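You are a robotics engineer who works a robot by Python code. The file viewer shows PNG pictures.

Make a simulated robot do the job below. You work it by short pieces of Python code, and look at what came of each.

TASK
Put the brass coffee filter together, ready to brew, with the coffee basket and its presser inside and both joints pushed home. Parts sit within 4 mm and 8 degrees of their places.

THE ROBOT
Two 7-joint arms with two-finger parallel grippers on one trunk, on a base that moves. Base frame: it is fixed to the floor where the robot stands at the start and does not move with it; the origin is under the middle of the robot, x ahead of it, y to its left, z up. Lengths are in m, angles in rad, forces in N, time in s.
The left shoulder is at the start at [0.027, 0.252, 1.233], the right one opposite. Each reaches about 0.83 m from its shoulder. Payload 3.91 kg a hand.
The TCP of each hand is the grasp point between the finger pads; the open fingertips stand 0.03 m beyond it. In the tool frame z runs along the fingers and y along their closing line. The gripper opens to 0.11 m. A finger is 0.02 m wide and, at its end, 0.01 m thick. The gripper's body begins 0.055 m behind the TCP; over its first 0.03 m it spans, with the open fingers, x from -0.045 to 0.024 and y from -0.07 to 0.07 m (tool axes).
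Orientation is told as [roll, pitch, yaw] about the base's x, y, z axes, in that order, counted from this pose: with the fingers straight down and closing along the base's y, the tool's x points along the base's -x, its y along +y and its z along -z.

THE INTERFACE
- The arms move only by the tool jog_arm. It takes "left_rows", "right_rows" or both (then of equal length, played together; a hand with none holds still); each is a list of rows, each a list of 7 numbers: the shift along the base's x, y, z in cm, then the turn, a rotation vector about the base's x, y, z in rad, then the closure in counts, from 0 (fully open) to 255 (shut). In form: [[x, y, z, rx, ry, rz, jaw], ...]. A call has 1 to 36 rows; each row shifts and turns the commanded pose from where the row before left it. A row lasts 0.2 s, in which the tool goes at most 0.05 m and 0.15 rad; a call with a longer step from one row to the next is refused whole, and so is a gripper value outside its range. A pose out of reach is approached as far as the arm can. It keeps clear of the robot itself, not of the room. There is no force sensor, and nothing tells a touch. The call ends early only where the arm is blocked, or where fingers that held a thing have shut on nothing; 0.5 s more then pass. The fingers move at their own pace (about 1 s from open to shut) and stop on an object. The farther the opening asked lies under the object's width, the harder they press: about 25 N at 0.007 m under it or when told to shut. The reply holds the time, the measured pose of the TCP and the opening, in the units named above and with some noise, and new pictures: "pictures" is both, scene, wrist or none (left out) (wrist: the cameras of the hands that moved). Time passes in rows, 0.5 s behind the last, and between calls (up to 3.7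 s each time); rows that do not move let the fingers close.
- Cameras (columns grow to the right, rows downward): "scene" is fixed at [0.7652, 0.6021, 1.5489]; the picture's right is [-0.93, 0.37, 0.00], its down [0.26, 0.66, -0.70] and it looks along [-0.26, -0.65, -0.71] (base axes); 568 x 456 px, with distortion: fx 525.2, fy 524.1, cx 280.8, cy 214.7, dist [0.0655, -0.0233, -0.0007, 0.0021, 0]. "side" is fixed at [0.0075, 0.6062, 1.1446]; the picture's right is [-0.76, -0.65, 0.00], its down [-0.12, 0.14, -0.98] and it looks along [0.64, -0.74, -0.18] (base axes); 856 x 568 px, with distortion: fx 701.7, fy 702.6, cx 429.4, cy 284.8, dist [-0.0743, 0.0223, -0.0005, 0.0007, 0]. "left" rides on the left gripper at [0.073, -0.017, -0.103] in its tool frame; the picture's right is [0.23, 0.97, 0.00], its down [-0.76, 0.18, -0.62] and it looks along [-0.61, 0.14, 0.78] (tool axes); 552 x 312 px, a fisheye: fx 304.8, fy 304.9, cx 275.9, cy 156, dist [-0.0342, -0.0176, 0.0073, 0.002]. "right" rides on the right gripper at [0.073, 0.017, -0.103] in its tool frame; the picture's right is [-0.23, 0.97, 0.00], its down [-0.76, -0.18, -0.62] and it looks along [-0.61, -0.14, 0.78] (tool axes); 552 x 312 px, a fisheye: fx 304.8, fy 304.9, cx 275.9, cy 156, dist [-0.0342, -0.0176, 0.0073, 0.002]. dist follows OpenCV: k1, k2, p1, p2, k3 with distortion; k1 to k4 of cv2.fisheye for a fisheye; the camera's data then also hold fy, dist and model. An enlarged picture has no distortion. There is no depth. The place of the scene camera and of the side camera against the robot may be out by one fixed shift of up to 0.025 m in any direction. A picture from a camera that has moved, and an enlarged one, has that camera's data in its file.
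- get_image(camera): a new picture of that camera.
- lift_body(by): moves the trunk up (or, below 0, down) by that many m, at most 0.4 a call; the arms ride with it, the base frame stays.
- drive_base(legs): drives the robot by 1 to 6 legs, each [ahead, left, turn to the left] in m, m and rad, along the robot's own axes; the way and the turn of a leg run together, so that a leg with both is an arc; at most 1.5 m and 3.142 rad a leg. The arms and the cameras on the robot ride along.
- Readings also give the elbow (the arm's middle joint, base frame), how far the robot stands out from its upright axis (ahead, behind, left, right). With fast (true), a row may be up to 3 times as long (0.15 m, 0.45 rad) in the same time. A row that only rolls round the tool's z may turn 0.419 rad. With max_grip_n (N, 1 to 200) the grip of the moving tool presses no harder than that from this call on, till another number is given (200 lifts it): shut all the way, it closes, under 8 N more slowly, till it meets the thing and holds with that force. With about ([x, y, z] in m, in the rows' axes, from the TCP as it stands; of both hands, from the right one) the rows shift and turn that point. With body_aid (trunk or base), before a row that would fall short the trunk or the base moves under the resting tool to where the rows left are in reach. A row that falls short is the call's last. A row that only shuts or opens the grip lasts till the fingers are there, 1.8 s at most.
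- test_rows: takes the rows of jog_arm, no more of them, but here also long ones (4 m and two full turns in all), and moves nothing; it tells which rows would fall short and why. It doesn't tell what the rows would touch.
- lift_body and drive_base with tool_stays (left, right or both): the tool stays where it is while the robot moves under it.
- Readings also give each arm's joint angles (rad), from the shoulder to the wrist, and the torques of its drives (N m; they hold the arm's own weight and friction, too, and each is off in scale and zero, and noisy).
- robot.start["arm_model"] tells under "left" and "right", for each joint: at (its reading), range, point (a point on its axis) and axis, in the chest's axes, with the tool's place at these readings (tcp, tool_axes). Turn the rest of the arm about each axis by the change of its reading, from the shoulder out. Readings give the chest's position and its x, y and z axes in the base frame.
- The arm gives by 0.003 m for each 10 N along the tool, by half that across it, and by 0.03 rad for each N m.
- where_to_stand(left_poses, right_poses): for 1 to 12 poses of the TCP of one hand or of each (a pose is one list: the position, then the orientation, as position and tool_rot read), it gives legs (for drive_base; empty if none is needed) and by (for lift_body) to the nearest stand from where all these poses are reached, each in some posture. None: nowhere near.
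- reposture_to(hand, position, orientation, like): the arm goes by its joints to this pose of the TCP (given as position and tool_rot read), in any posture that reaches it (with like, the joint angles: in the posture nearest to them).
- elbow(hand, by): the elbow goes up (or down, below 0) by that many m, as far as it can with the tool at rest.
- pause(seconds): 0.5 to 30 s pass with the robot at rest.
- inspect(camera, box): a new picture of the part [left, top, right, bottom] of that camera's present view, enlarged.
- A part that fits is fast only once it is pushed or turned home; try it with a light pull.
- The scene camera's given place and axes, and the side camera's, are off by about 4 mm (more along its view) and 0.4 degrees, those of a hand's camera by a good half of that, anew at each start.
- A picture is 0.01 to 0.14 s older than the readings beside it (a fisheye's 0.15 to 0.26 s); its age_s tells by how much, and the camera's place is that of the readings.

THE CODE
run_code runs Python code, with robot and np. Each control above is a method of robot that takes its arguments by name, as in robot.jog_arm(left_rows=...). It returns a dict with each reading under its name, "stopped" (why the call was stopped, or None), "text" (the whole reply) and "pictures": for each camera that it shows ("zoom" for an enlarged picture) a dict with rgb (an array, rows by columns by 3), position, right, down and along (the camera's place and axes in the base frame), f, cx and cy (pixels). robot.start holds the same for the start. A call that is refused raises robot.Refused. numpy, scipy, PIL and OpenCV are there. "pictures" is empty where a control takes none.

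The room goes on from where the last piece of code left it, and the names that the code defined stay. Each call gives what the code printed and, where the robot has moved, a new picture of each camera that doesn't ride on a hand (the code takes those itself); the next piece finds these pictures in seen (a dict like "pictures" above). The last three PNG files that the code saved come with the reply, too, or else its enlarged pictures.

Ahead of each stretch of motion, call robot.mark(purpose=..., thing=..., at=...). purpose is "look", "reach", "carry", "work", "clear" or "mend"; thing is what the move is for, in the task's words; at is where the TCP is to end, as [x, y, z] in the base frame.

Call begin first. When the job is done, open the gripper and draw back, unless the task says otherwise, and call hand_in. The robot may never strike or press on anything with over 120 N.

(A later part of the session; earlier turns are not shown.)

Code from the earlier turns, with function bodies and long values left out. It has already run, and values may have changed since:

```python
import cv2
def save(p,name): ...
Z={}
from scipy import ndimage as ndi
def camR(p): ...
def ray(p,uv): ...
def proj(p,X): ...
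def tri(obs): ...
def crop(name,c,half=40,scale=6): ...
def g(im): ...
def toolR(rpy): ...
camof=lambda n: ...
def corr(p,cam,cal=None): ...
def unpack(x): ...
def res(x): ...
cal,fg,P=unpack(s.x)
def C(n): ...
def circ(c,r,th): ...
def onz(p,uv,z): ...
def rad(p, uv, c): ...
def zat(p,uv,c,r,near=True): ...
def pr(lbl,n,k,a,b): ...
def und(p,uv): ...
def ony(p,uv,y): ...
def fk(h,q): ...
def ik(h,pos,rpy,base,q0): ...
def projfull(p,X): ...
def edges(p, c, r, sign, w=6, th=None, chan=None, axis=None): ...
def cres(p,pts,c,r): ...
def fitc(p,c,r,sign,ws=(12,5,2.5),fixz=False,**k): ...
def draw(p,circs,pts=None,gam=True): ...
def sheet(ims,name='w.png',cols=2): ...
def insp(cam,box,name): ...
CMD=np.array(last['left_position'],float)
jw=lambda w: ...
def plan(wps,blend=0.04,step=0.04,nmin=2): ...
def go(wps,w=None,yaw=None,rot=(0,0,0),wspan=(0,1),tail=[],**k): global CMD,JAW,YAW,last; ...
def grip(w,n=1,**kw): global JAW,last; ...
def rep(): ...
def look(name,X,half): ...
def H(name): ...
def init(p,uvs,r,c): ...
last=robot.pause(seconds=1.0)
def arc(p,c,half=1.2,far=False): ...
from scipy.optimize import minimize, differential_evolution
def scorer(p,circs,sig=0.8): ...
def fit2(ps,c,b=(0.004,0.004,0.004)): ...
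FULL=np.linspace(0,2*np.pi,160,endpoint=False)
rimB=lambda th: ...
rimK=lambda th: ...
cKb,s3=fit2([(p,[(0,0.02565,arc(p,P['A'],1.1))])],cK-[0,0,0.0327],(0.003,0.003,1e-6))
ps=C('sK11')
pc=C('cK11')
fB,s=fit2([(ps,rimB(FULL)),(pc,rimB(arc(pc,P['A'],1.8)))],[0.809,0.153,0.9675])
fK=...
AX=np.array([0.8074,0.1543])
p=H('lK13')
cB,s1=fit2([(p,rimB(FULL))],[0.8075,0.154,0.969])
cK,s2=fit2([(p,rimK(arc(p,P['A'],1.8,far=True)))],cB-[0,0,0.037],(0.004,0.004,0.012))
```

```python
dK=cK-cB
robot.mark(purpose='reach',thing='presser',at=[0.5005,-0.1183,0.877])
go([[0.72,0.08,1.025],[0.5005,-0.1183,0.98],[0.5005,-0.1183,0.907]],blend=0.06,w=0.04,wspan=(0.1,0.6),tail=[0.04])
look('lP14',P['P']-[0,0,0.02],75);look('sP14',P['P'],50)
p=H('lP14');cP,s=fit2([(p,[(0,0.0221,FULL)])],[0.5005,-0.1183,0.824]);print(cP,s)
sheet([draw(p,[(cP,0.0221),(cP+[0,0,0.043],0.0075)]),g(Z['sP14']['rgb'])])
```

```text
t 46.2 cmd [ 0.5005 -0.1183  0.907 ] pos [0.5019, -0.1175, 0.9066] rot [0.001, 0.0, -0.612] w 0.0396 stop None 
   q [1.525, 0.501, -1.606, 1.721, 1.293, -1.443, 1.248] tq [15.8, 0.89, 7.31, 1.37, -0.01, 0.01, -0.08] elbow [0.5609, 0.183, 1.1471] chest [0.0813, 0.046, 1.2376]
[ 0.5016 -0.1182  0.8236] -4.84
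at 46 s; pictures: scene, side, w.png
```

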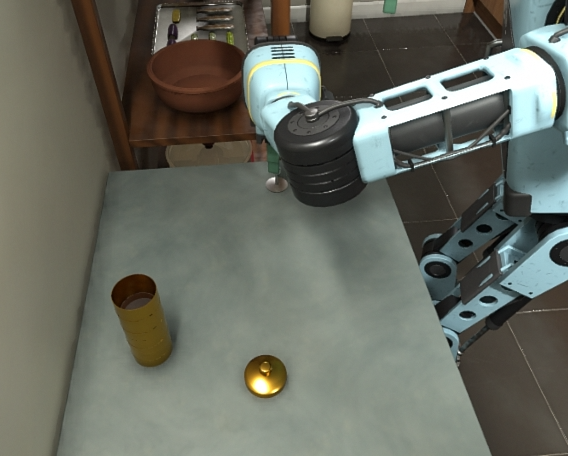

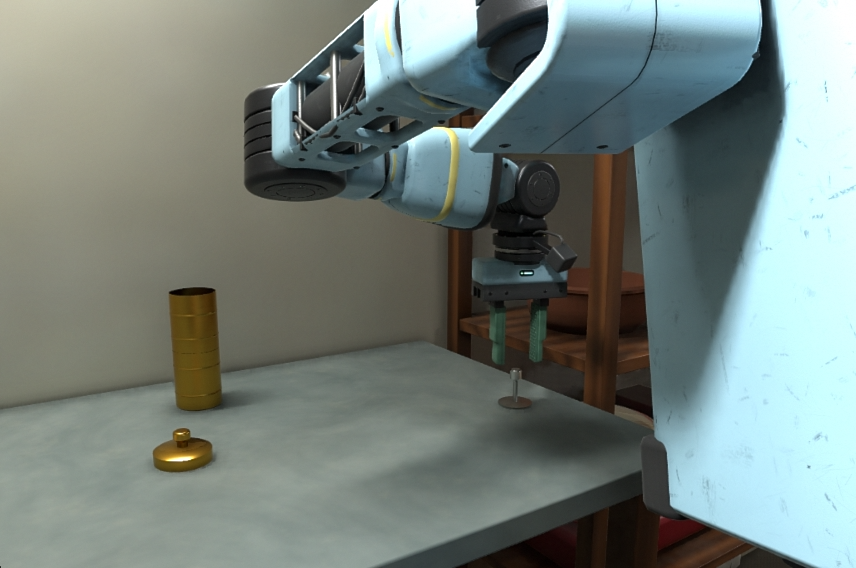

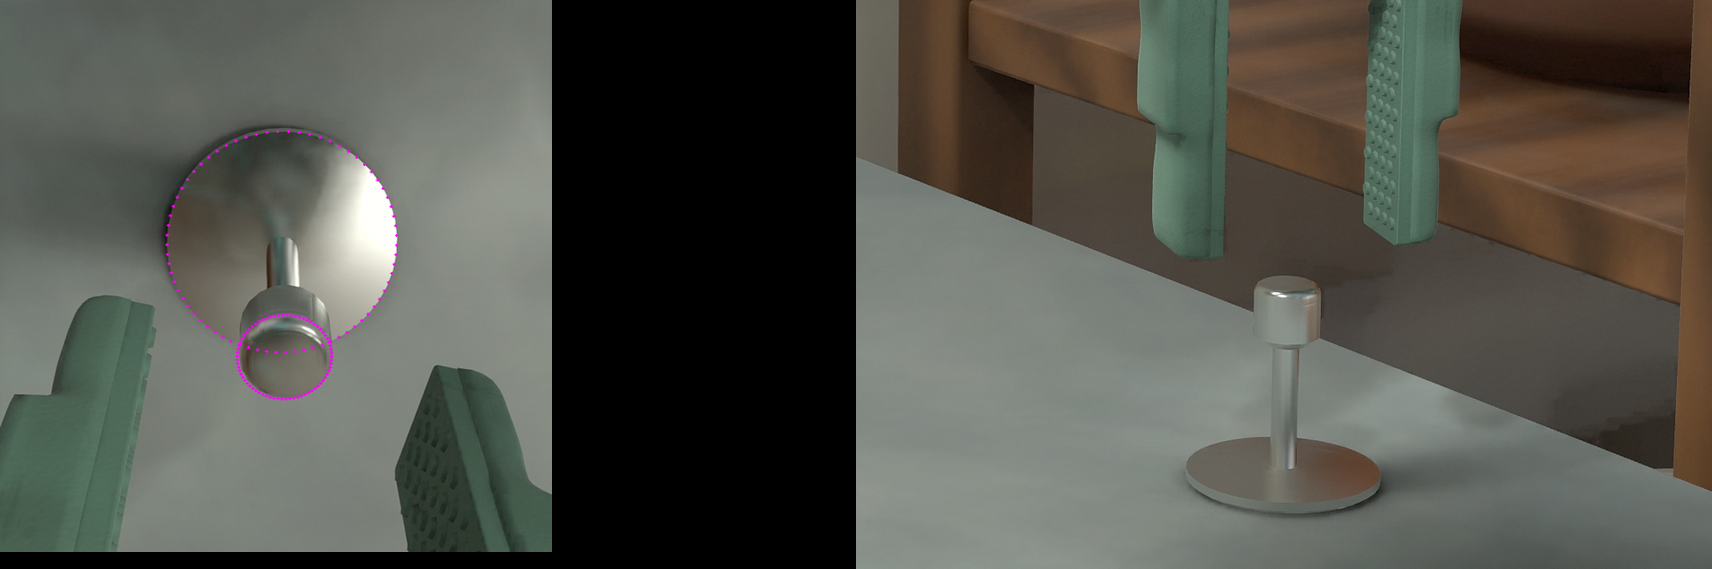

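```python
go([[0.5014,-0.1181,0.876]],step=0.016,w=0.03,tail=[0.03,0.0])
assert 0.011<last['left_grip_width']<0.017
look('lP15',P['P']-[0,0,0.02],75);p=H('lP15');cP,s=fit2([(p,[(0,0.0221,FULL)])],[0.5016,-0.1182,0.824]);print(cP,cP-CMD,s)
robot.mark(purpose='carry',thing='presser',at=[0.807,0.154,0.974])
go([[0.5014,-0.1181,0.99],[0.72,0.075,1.06],[0.807,0.154,1.06],[0.807,0.154,1.032]],blend=0.07,tail=[0.0])
look('lP16',[*AX,0.97],75);look('sP16',[*AX,0.98],45);look('cP16',[*AX,0.97],42)
p=H('lP16');cP2,s=fit2([(p,[(0,0.0221,FULL)])],CMD+[0,0,-0.052]);print('P',cP2,cP2-CMD,s)
cB,s1=fit2([(p,rimB(FULL))],[0.8075,0.154,0.969]);print('B',cB,s1)
ps=C('sP16');pc=C('cP16')
fB,s=fit2([(ps,rimB(FULL)),(pc,rimB(arc(pc,P['A'],1.8)))],[0.809,0.153,0.9675]);fP,s2=fit2([(ps,[(0,0.0221,FULL)]),(pc,[(0,0.0221,FULL)])],[0.809,0.153,0.979]);print('fixed',fB,s,fP,s2)
sheet([draw(p,[(cP2,0.0221),(cB,0.02825)]),draw(ps,[(fP,0.0221)]),draw(pc,[(fP,0.0221)])])
```

```text
t 47.7 cmd [ 0.5014 -0.1181  0.876 ] pos [0.5021, -0.1175, 0.8753] rot [0.001, 0.002, -0.61] w 0.0138 stop None 
   q [1.475, 0.487, -1.625, 1.676, 1.248, -1.398, 1.23] tq [15.84, 0.05, 7.31, 1.68, -0.02, -0.01, -0.06] elbow [0.5529, 0.1821, 1.1275] chest [0.0813, 0.046, 1.2375]
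[ 0.5022 -0.1188  0.8246] [ 0.0008 -0.0007 -0.0514] -3.29
t 52.2 cmd [0.807 0.154 1.032] pos [0.8066, 0.1553, 1.0311] rot [0.001, 0.001, -0.612] w 0.0137 stop None 
   q [1.726, 1.009, -1.456, 1.148, 1.51, -1.592, 0.138] tq [15.27, 1.17, 6.86, -0.3, -0.01, 0.04, -0.1] elbow [0.5589, 0.3421, 1.2216] chest [0.0814, 0.046, 1.2375]
P [0.8077 0.1535 0.981 ] [ 0.0007 -0.0005 -0.051 ] -5.32
B [0.8078 0.1532 0.9692] -4.94
fixed [0.8093 0.1532 0.9672] -11.76 [0.809  0.1532 0.977 ] -7.64
at 52 s; pictures: scene, side, w.png
```

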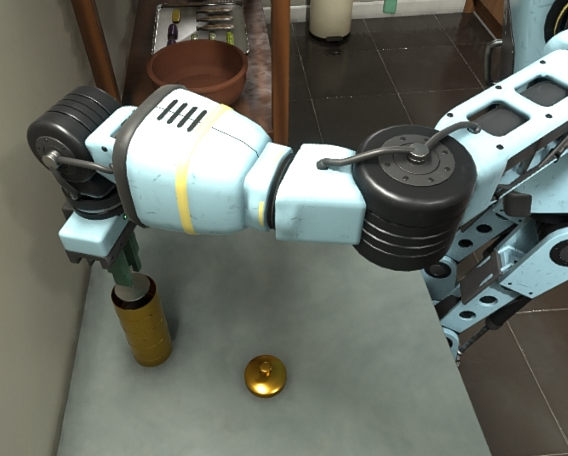

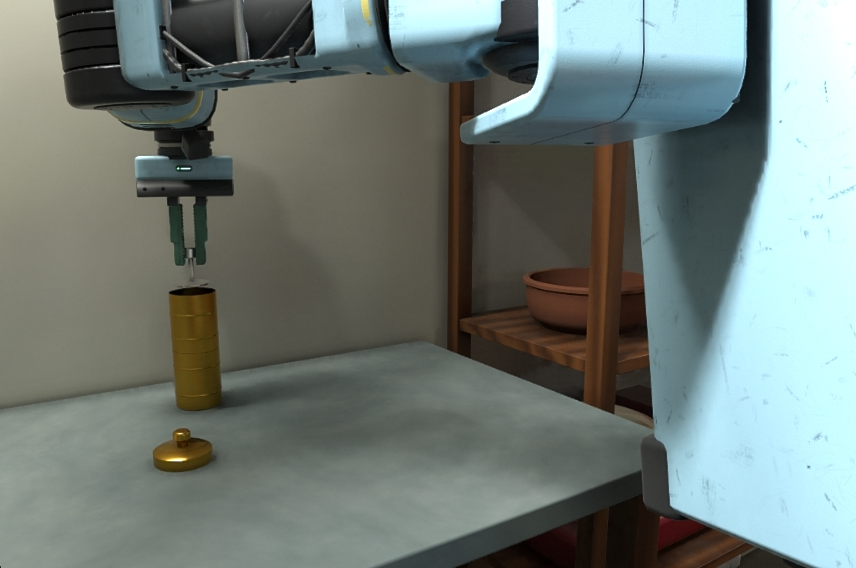

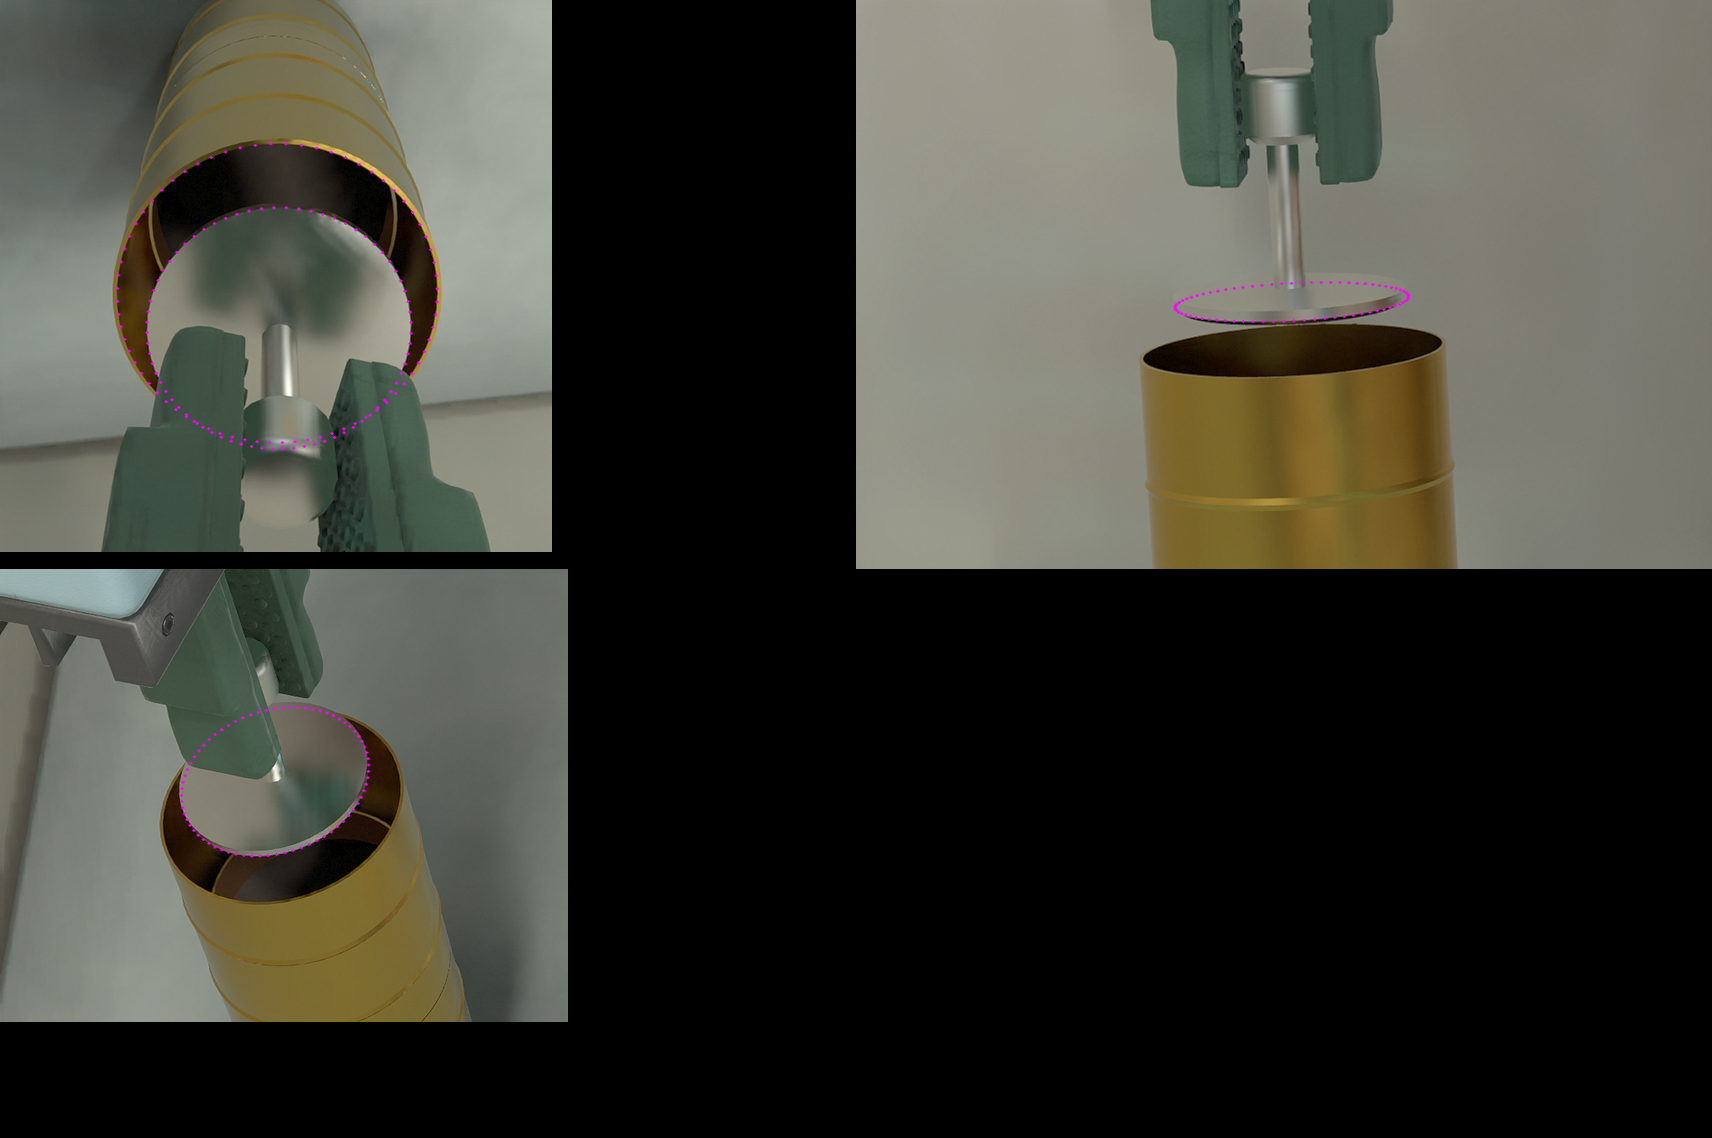

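```python
PX=np.array([0.8069,0.1536])
go([[*PX,0.9732]],step=0.014,tail=[0.0])
look('lP17',[*AX,0.955],95);look('sP17',[*AX,0.97],40);look('cP17',[*AX,0.96],42)
p=H('lP17');cB,s1=fit2([(p,rimB(FULL))],[0.8075,0.154,0.969]);print('B',cB,s1)
sheet([g(p['rgb']),g(Z['sP17']['rgb']),g(Z['cP17']['rgb'])])
```

```text
t 53.9 cmd [0.8069 0.1536 0.9732] pos [0.8076, 0.1542, 0.9735] rot [0.001, 0.003, -0.612] w 0.0137 stop None 
   q [1.614, 0.988, -1.454, 1.112, 1.494, -1.48, 0.126] tq [15.4, 3.27, 6.65, 0.61, -0.1, 0.05, -0.01] elbow [0.5623, 0.3361, 1.1966] chest [0.0815, 0.0459, 1.2375]
B [0.8073 0.1542 0.968 ] -4.43
at 54 s; pictures: scene, side, w.png
```

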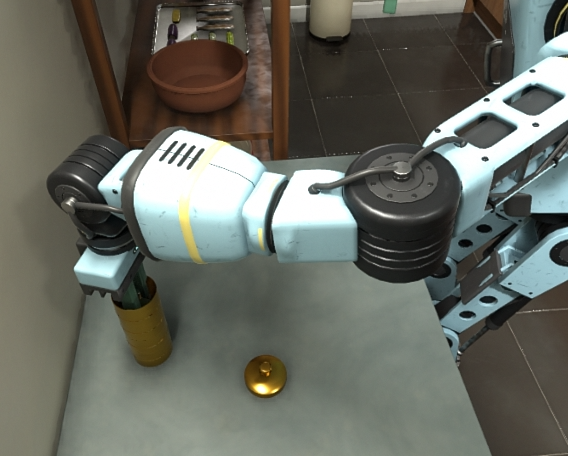

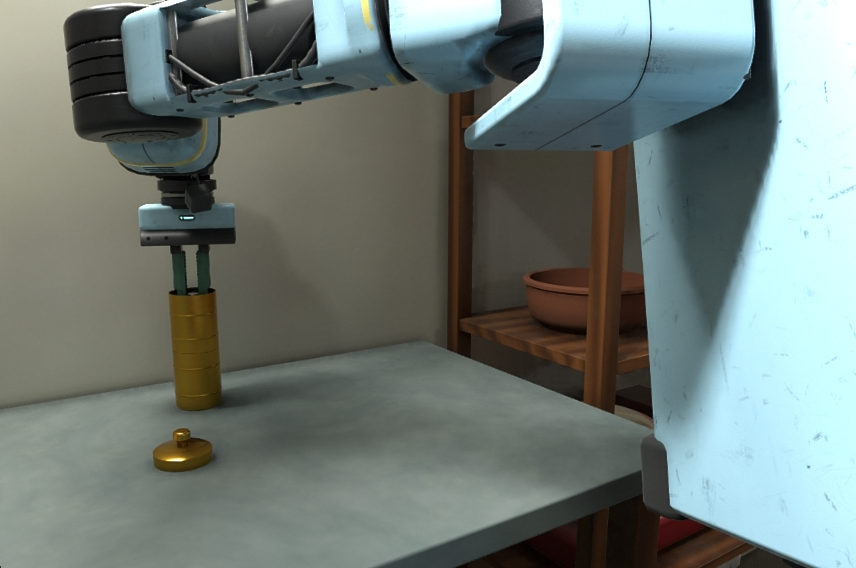

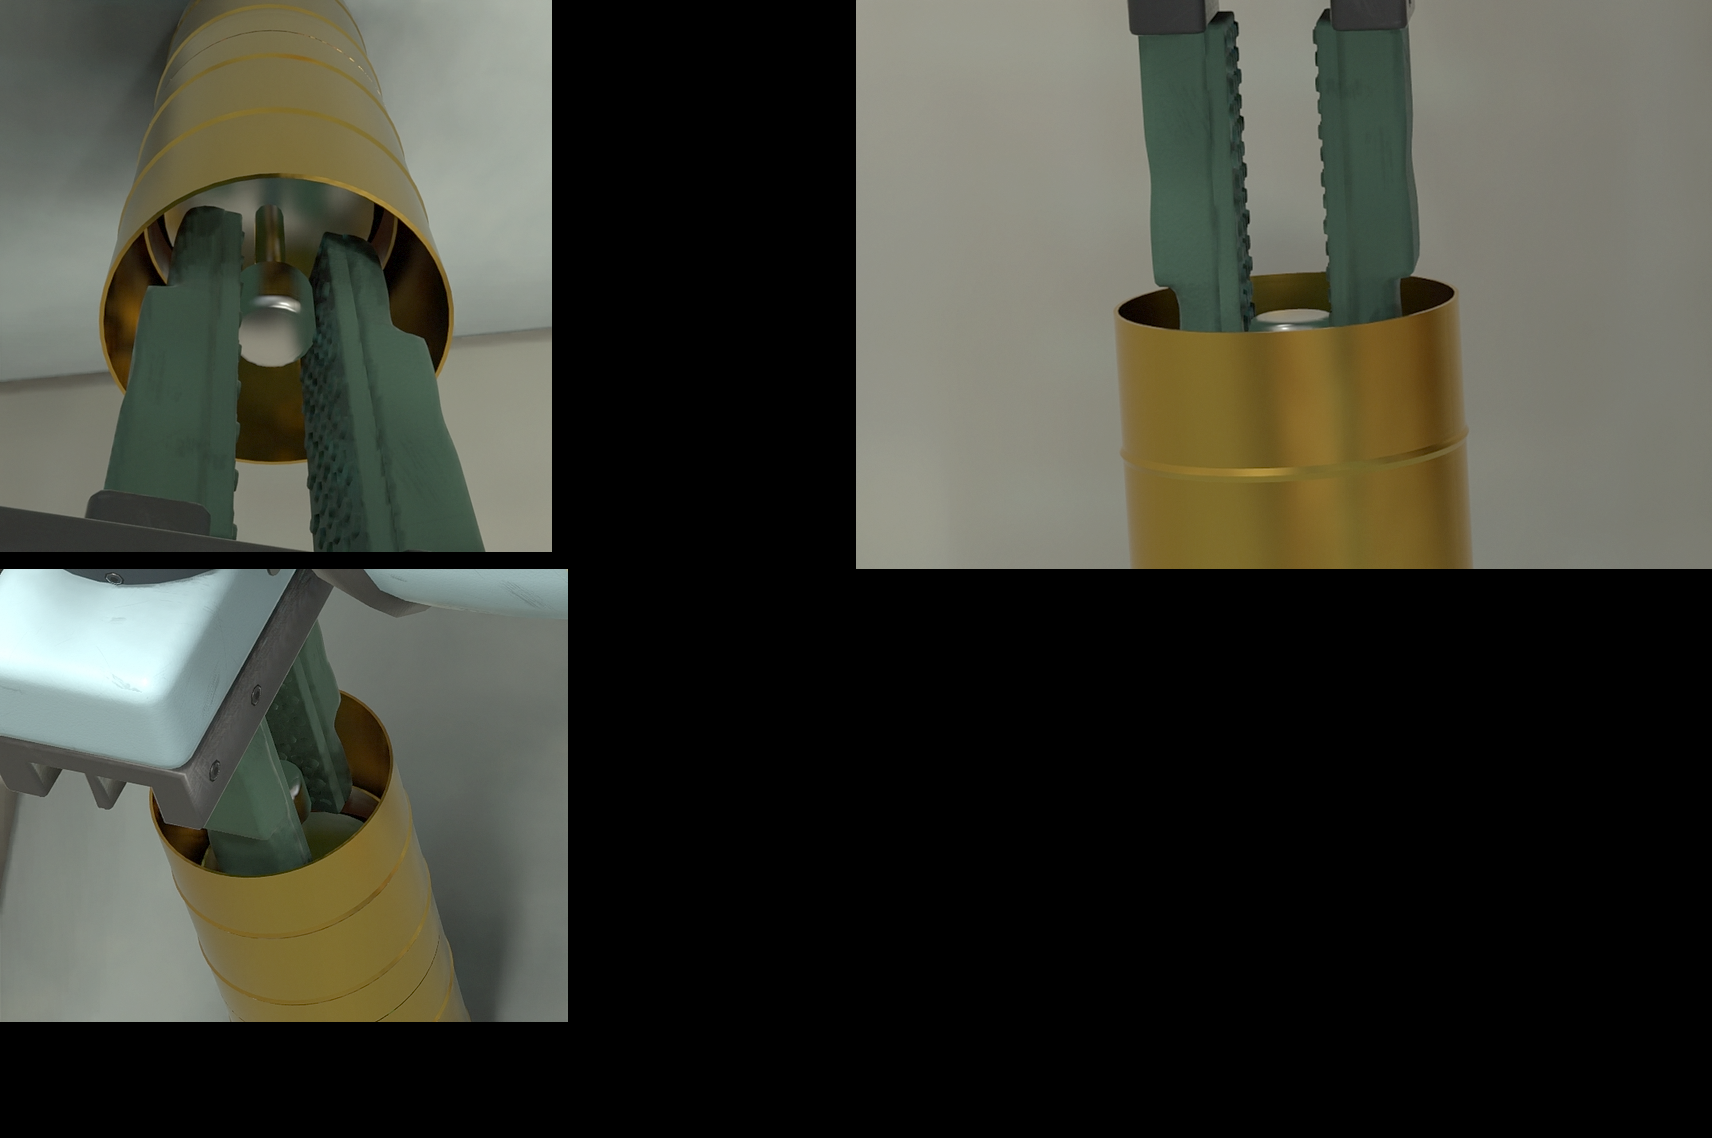

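```python
robot.mark(purpose='clear',thing='presser',at=[*map(float,PX),1.025])
grip(0.023,n=2)
go([[*PX,1.025]],step=0.025)
look('lP18',[*AX,0.955],70);look('sP18',[*AX,0.97],40);look('cL18',P['L']-[0,0,0.015],42);look('sL18',P['L']-[0,0,0.015],42)
p=H('lP18');cB,s1=fit2([(p,rimB(FULL))],[0.8075,0.154,0.970]);cK,s2=fit2([(p,rimK(arc(p,P['A'],1.8,far=True)))],cB-[0,0,0.038]);cP3,s3=fit2([(p,[(0,0.0221,arc(p,P['A'],1.6,far=True))])],cB-[0,0,0.047]);print(cB,cK-cB,cP3-cB,s1,s2,s3)
sheet([draw(p,[(cP3,0.0221)]),g(Z['sP18']['rgb']),draw(C('cL18'),[(P['L']-[0,0,0.02],0.0304)]),draw(C('sL18'),[(P['L']-[0,0,0.02],0.0304)])])
```

```text
t 54.7 cmd [0.8069 0.1536 0.9732] pos [0.8075, 0.154, 0.9735] rot [0.001, 0.003, -0.612] w 0.0225 stop None 
   q [1.614, 0.988, -1.454, 1.114, 1.494, -1.48, 0.126] tq [15.45, 3.14, 6.6, 0.07, 0.02, -0.05, -0.05] elbow [0.5623, 0.3361, 1.1966] chest [0.0813, 0.046, 1.2375]
t 55.9 cmd [0.8069 0.1536 1.025 ] pos [0.8073, 0.1554, 1.0258] rot [0.002, 0.004, -0.612] w 0.0225 stop None 
   q [1.719, 1.005, -1.464, 1.14, 1.513, -1.576, 0.136] tq [15.68, 0.9, 6.74, 0.13, 0.05, -0.15, -0.1] elbow [0.5619, 0.3431, 1.2159] chest [0.0813, 0.0459, 1.2374]
[0.8071 0.1538 0.9714] [-0.0004 -0.0006 -0.0382] [ 0.0005 -0.0013 -0.0472] -4.71 -5.58 -6.08
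at 56 s; pictures: scene, side, w.png
```

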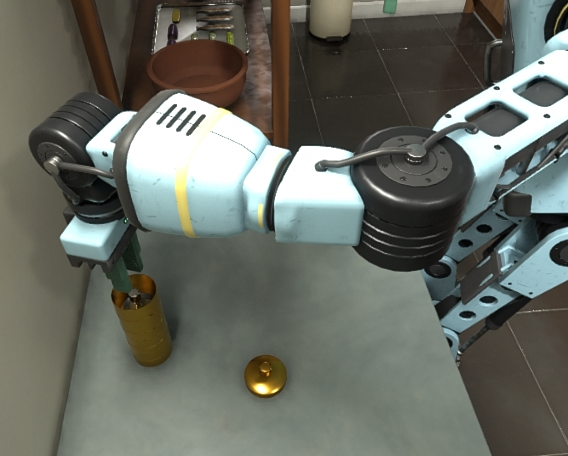

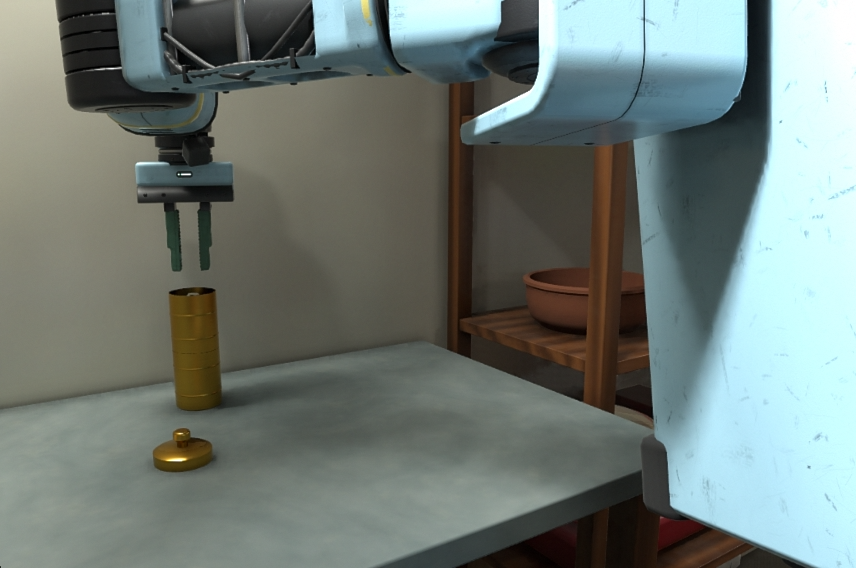

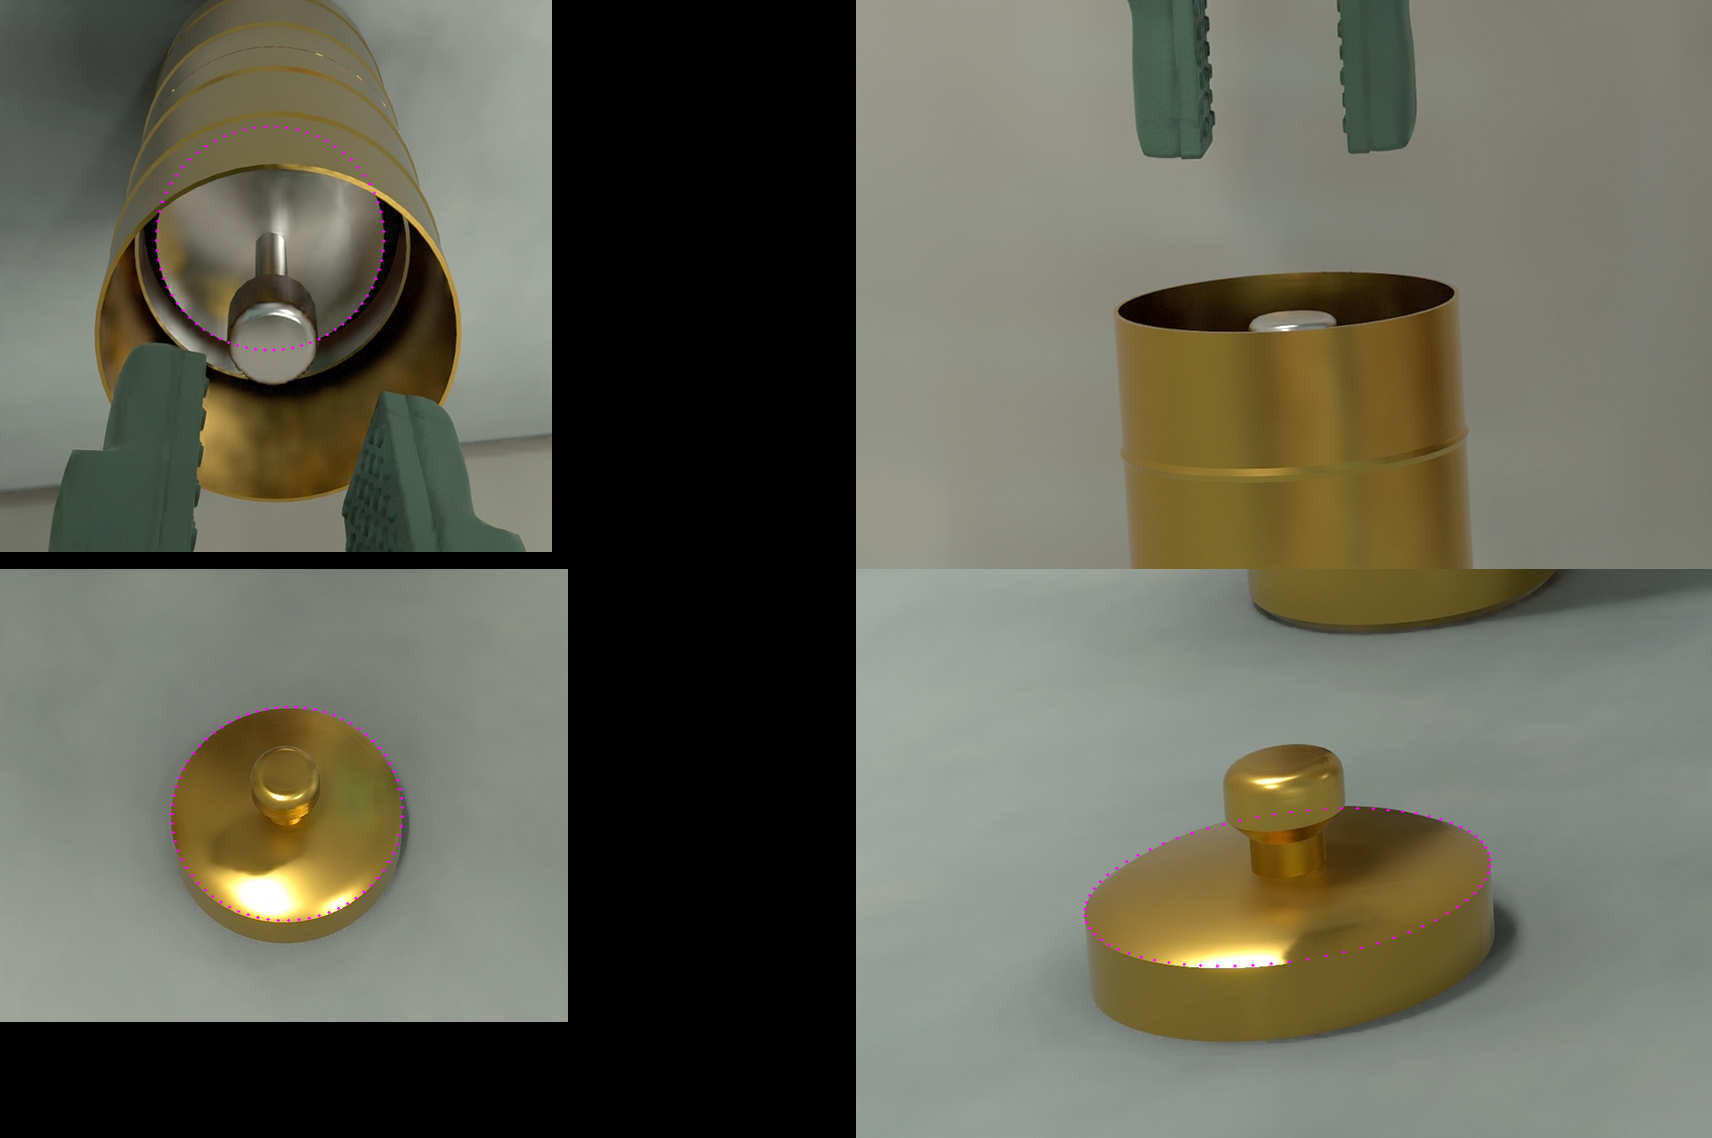

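```python
robot.mark(purpose='reach',thing='lid of the brass coffee filter',at=[0.6665,0.2585,0.865])
go([[0.74,0.205,1.025],[0.6665,0.2585,0.97],[0.6665,0.2585,0.892]],blend=0.05,w=0.04,wspan=(0.1,0.6),tail=[0.04])
look('lL19',P['L']-[0,0,0.015],80);look('sL19',P['L'],45)
p=H('lL19');cL,s=fit2([(p,[(0,0.0304,FULL),(-0.012,0.0304,arc(p,P['L'],0.9))])],[0.6665,0.2585,0.832]);print(cL,s)
sheet([draw(p,[(cL,0.0304),(cL+[0,0,0.018],0.009)]),g(Z['sL19']['rgb'])])
```

```text
t 58.2 cmd [0.6665 0.2585 0.892 ] pos [0.6673, 0.2575, 0.8913] rot [0.001, 0.003, -0.614] w 0.0402 stop None 
   q [1.37, 1.456, -1.546, 1.778, 1.428, -1.176, 0.353] tq [7.99, 7.14, 7.18, 0.35, -0.04, -0.06, -0.04] elbow [0.4825, 0.4733, 1.2041] chest [0.0814, 0.046, 1.2374]
[0.6665 0.2587 0.8325] -4.65
at 58 s; pictures: scene, side, w.png
```

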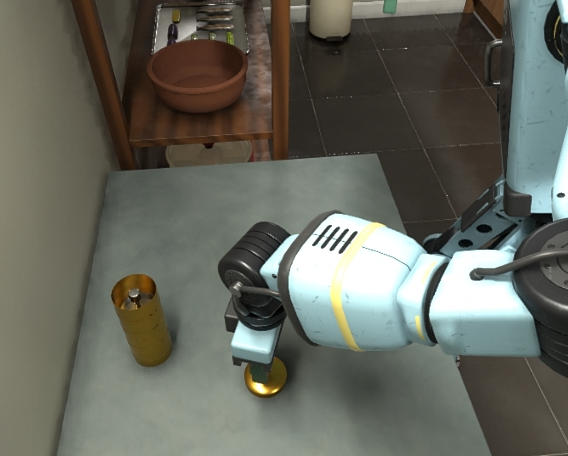

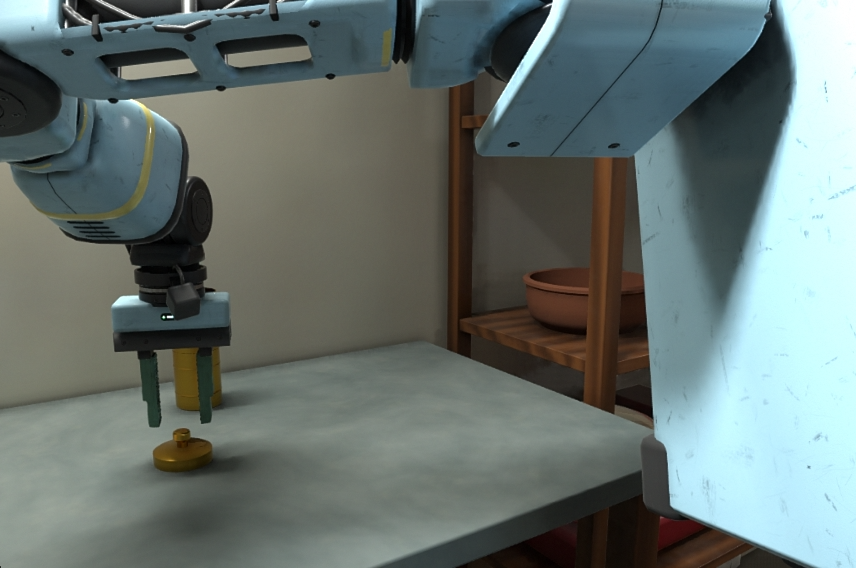

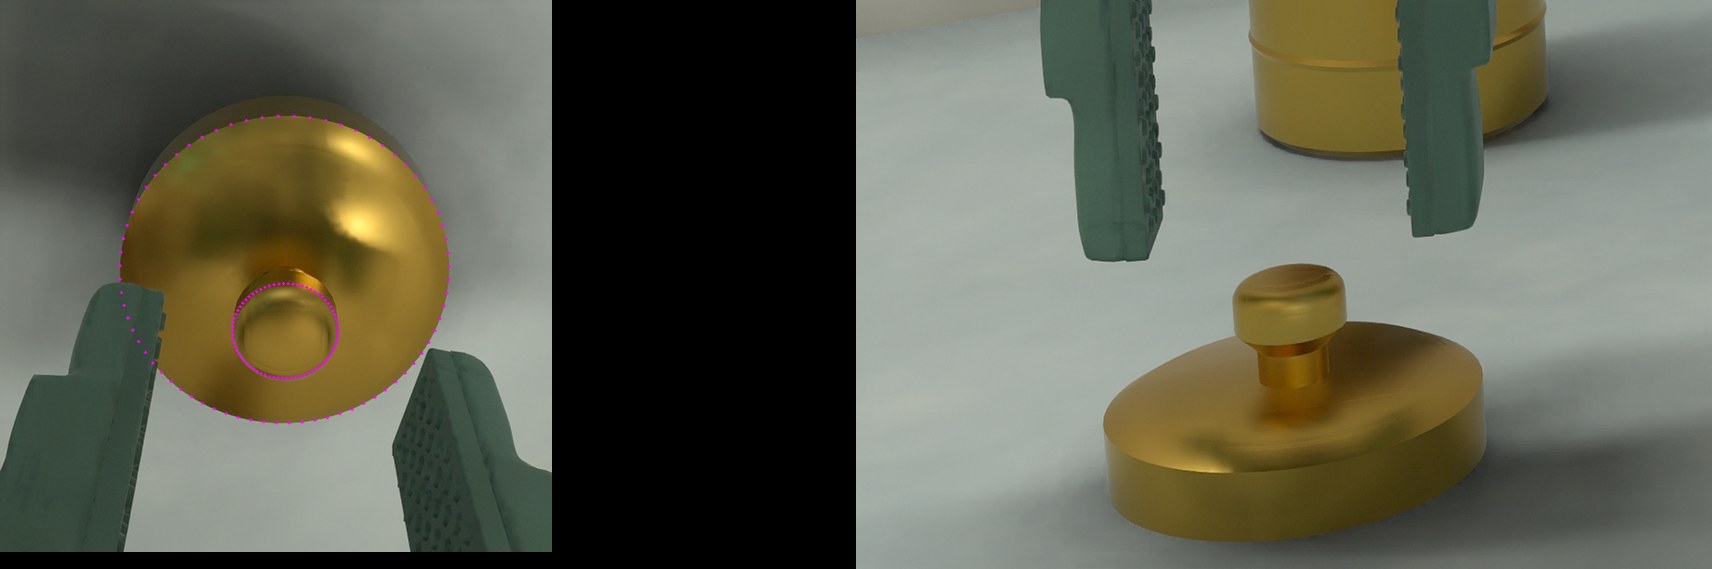

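```python
go([[0.6662,0.2588,0.865]],step=0.016,w=0.032,tail=[0.032,0.0])
assert 0.013<last['left_grip_width']<0.02
lid=lambda p:[(0,0.0304,FULL),(-0.012,0.0304,arc(p,CMD,0.9))]
look('lL20',CMD-[0,0,0.03],90);p=H('lL20');cL,s=fit2([(p,lid(p))],CMD-[0,0,0.0325]);print(cL,cL-CMD,s)
robot.mark(purpose='carry',thing='lid of the brass coffee filter',at=[0.807,0.154,1.002])
go([[0.675,0.252,1.05],[0.807,0.154,1.05],[0.807,0.154,1.019]],blend=0.07,tail=[0.0])
def meas(k):
    look('lL'+k,CMD-[0,0,0.035],90);look('sL'+k,[*AX,0.975],40);look('cL'+k,[*AX,0.97],42)
    p=H('lL'+k);cL,s=fit2([(p,lid(p))],CMD-[0,0,0.0325]);print('L',cL,cL-CMD,s)
    return p,C('sL'+k),C('cL'+k),cL
p,ps,pc,cL=meas('21')
cB,s1=fit2([(p,rimB(arc(p,P['A'],0.9)))],[0.8075,0.154,0.969],(0.003,0.003,0.002));print('B',cB,s1)
sheet([draw(p,[(cL,0.0304)]),g(ps['rgb']),g(pc['rgb'])])
```

```text
t 59.7 cmd [0.6662 0.2588 0.865 ] pos [0.667, 0.2586, 0.8646] rot [0.001, 0.007, -0.613] w 0.0168 stop None 
   q [1.405, 1.422, -1.658, 1.737, 1.419, -1.101, 0.356] tq [7.6, 6.82, 6.62, 0.25, 0.11, -0.04, -0.1] elbow [0.4892, 0.465, 1.1998] chest [0.0812, 0.0461, 1.2378]
[0.6666 0.2586 0.8331] [ 0.0004 -0.0002 -0.0319] -3.76
t 62.9 cmd [0.807 0.154 1.019] pos [0.807, 0.1544, 1.0189] rot [0.002, 0.0, -0.612] w 0.0168 stop None 
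   q [1.676, 1.002, -1.417, 1.136, 1.487, -1.576, 0.133] tq [15.71, 2.58, 7.08, 0.56, 0.03, -0.12, -0.01] elbow [0.563, 0.3409, 1.2114] chest [0.0811, 0.0475, 1.2388]
L [0.8074 0.1538 0.9872] [ 0.0004 -0.0002 -0.0318] -4.63
B [0.8067 0.1544 0.971 ] -5.02
at 63 s; pictures: scene, side, w.png
```

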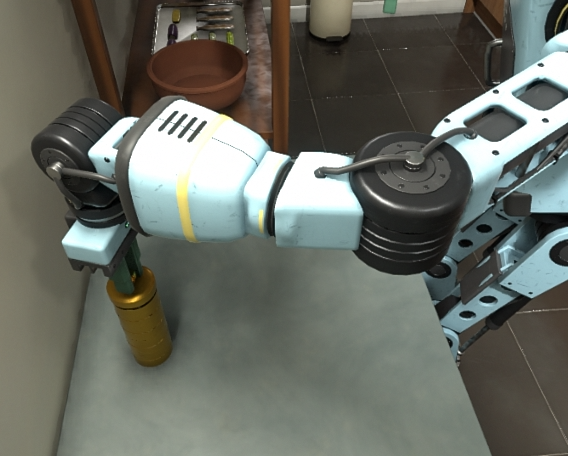

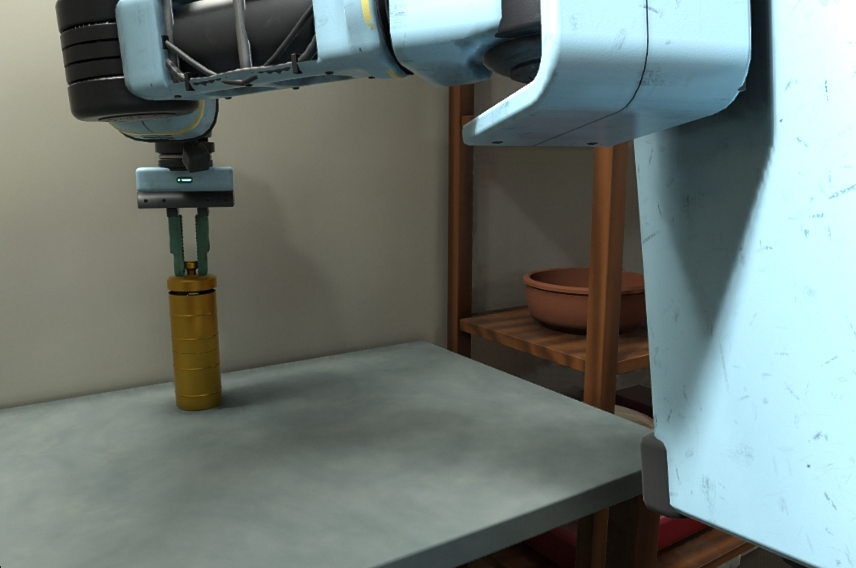

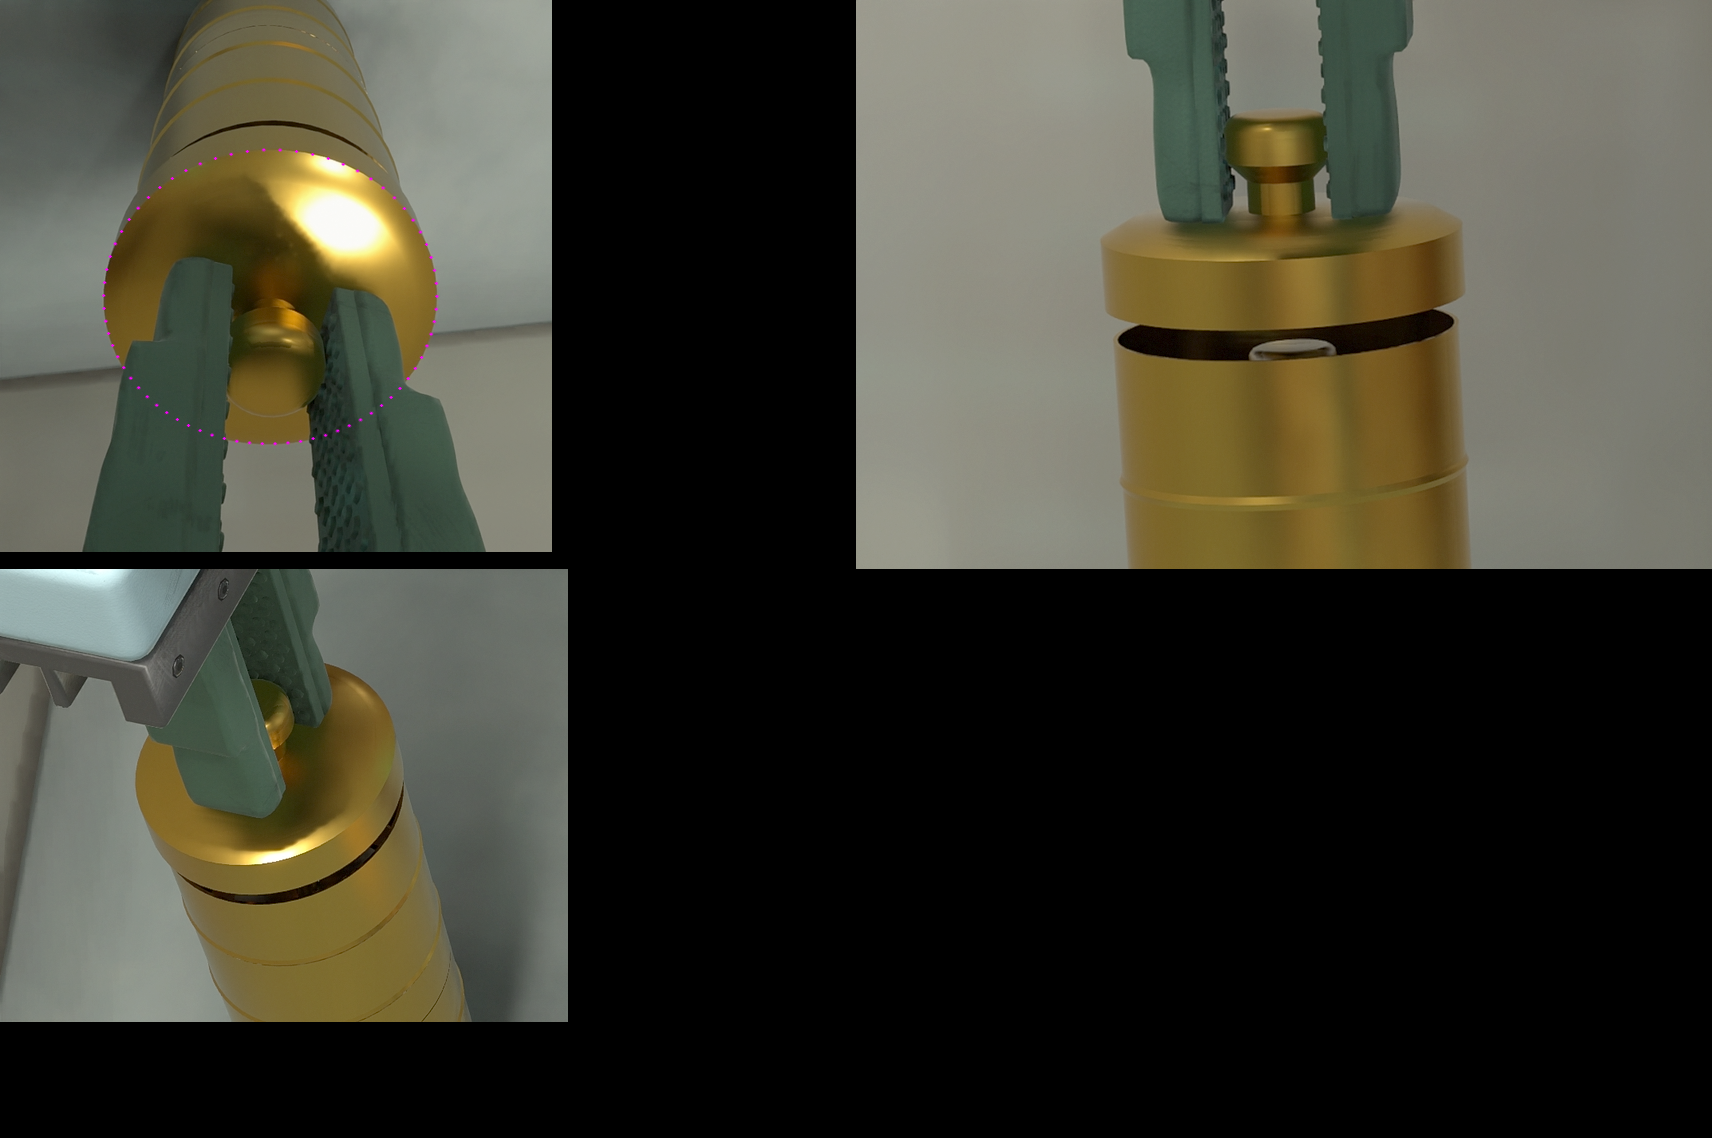

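```python
fB,s=fit2([(ps,rimB(arc(ps,P['A'],2.0))),(pc,rimB(arc(pc,P['A'],1.1)))],[0.8093,0.1532,0.9672],(0.002,)*3)
for hh in (0.0115,0.012,0.0123):
    fL,s2=fit2([(ps,[(0,0.0304,arc(ps,P['A'],1.6)),(-hh,0.0304,arc(ps,P['A'],1.6))]),(pc,[(0,0.0304,FULL),(-hh,0.0304,arc(pc,P['A'],1.4))])],[0.8093,0.1532,0.9848],(0.003,)*3);print('fixed',hh,fB,s,fL,s2,(fL-fB)*1000)
dz=fL[2]-fB[2]
cLb,s=fit2([(p,[(0,0.0304,arc(p,P['A'],0.7))])],cL-[0,0,0.012],(0.002,0.002,1e-6));cB,s1=fit2([(p,rimB(arc(p,P['A'],0.7)))],[0.8075,0.154,cL[2]-dz],(0.003,0.003,1e-6));print('hand',cL,cLb,cB,s,s1,(cLb-cB)*1000)
sheet([draw(ps,[(fL,0.0304),(fL-[0,0,0.012],0.0304),(fB,0.02905)]),draw(pc,[(fL,0.0304),(fL-[0,0,0.012],0.0304),(fB,0.02825)]),crop(p,(270,140),110,4)[220:660]])
```

```text
fixed 0.0115 [0.8093 0.1532 0.9672] -10.94 [0.8096 0.1526 0.9843] -7.69 [ 0.3144 -0.579  17.0729]
fixed 0.012 [0.8093 0.1532 0.9672] -10.94 [0.8096 0.1527 0.9848] -9.67 [ 0.3279 -0.4636 17.6038]
fixed 0.0123 [0.8093 0.1532 0.9672] -10.94 [0.8096 0.1527 0.985 ] -9.54 [ 0.3174 -0.4973 17.7431]
hand [0.8074 0.1538 0.9872] [0.8074 0.1538 0.9752] [0.8072 0.1542 0.9694] -6.49 -5.9 [ 0.2716 -0.4182  5.7413]
at 63 s; pictures: w.png
```

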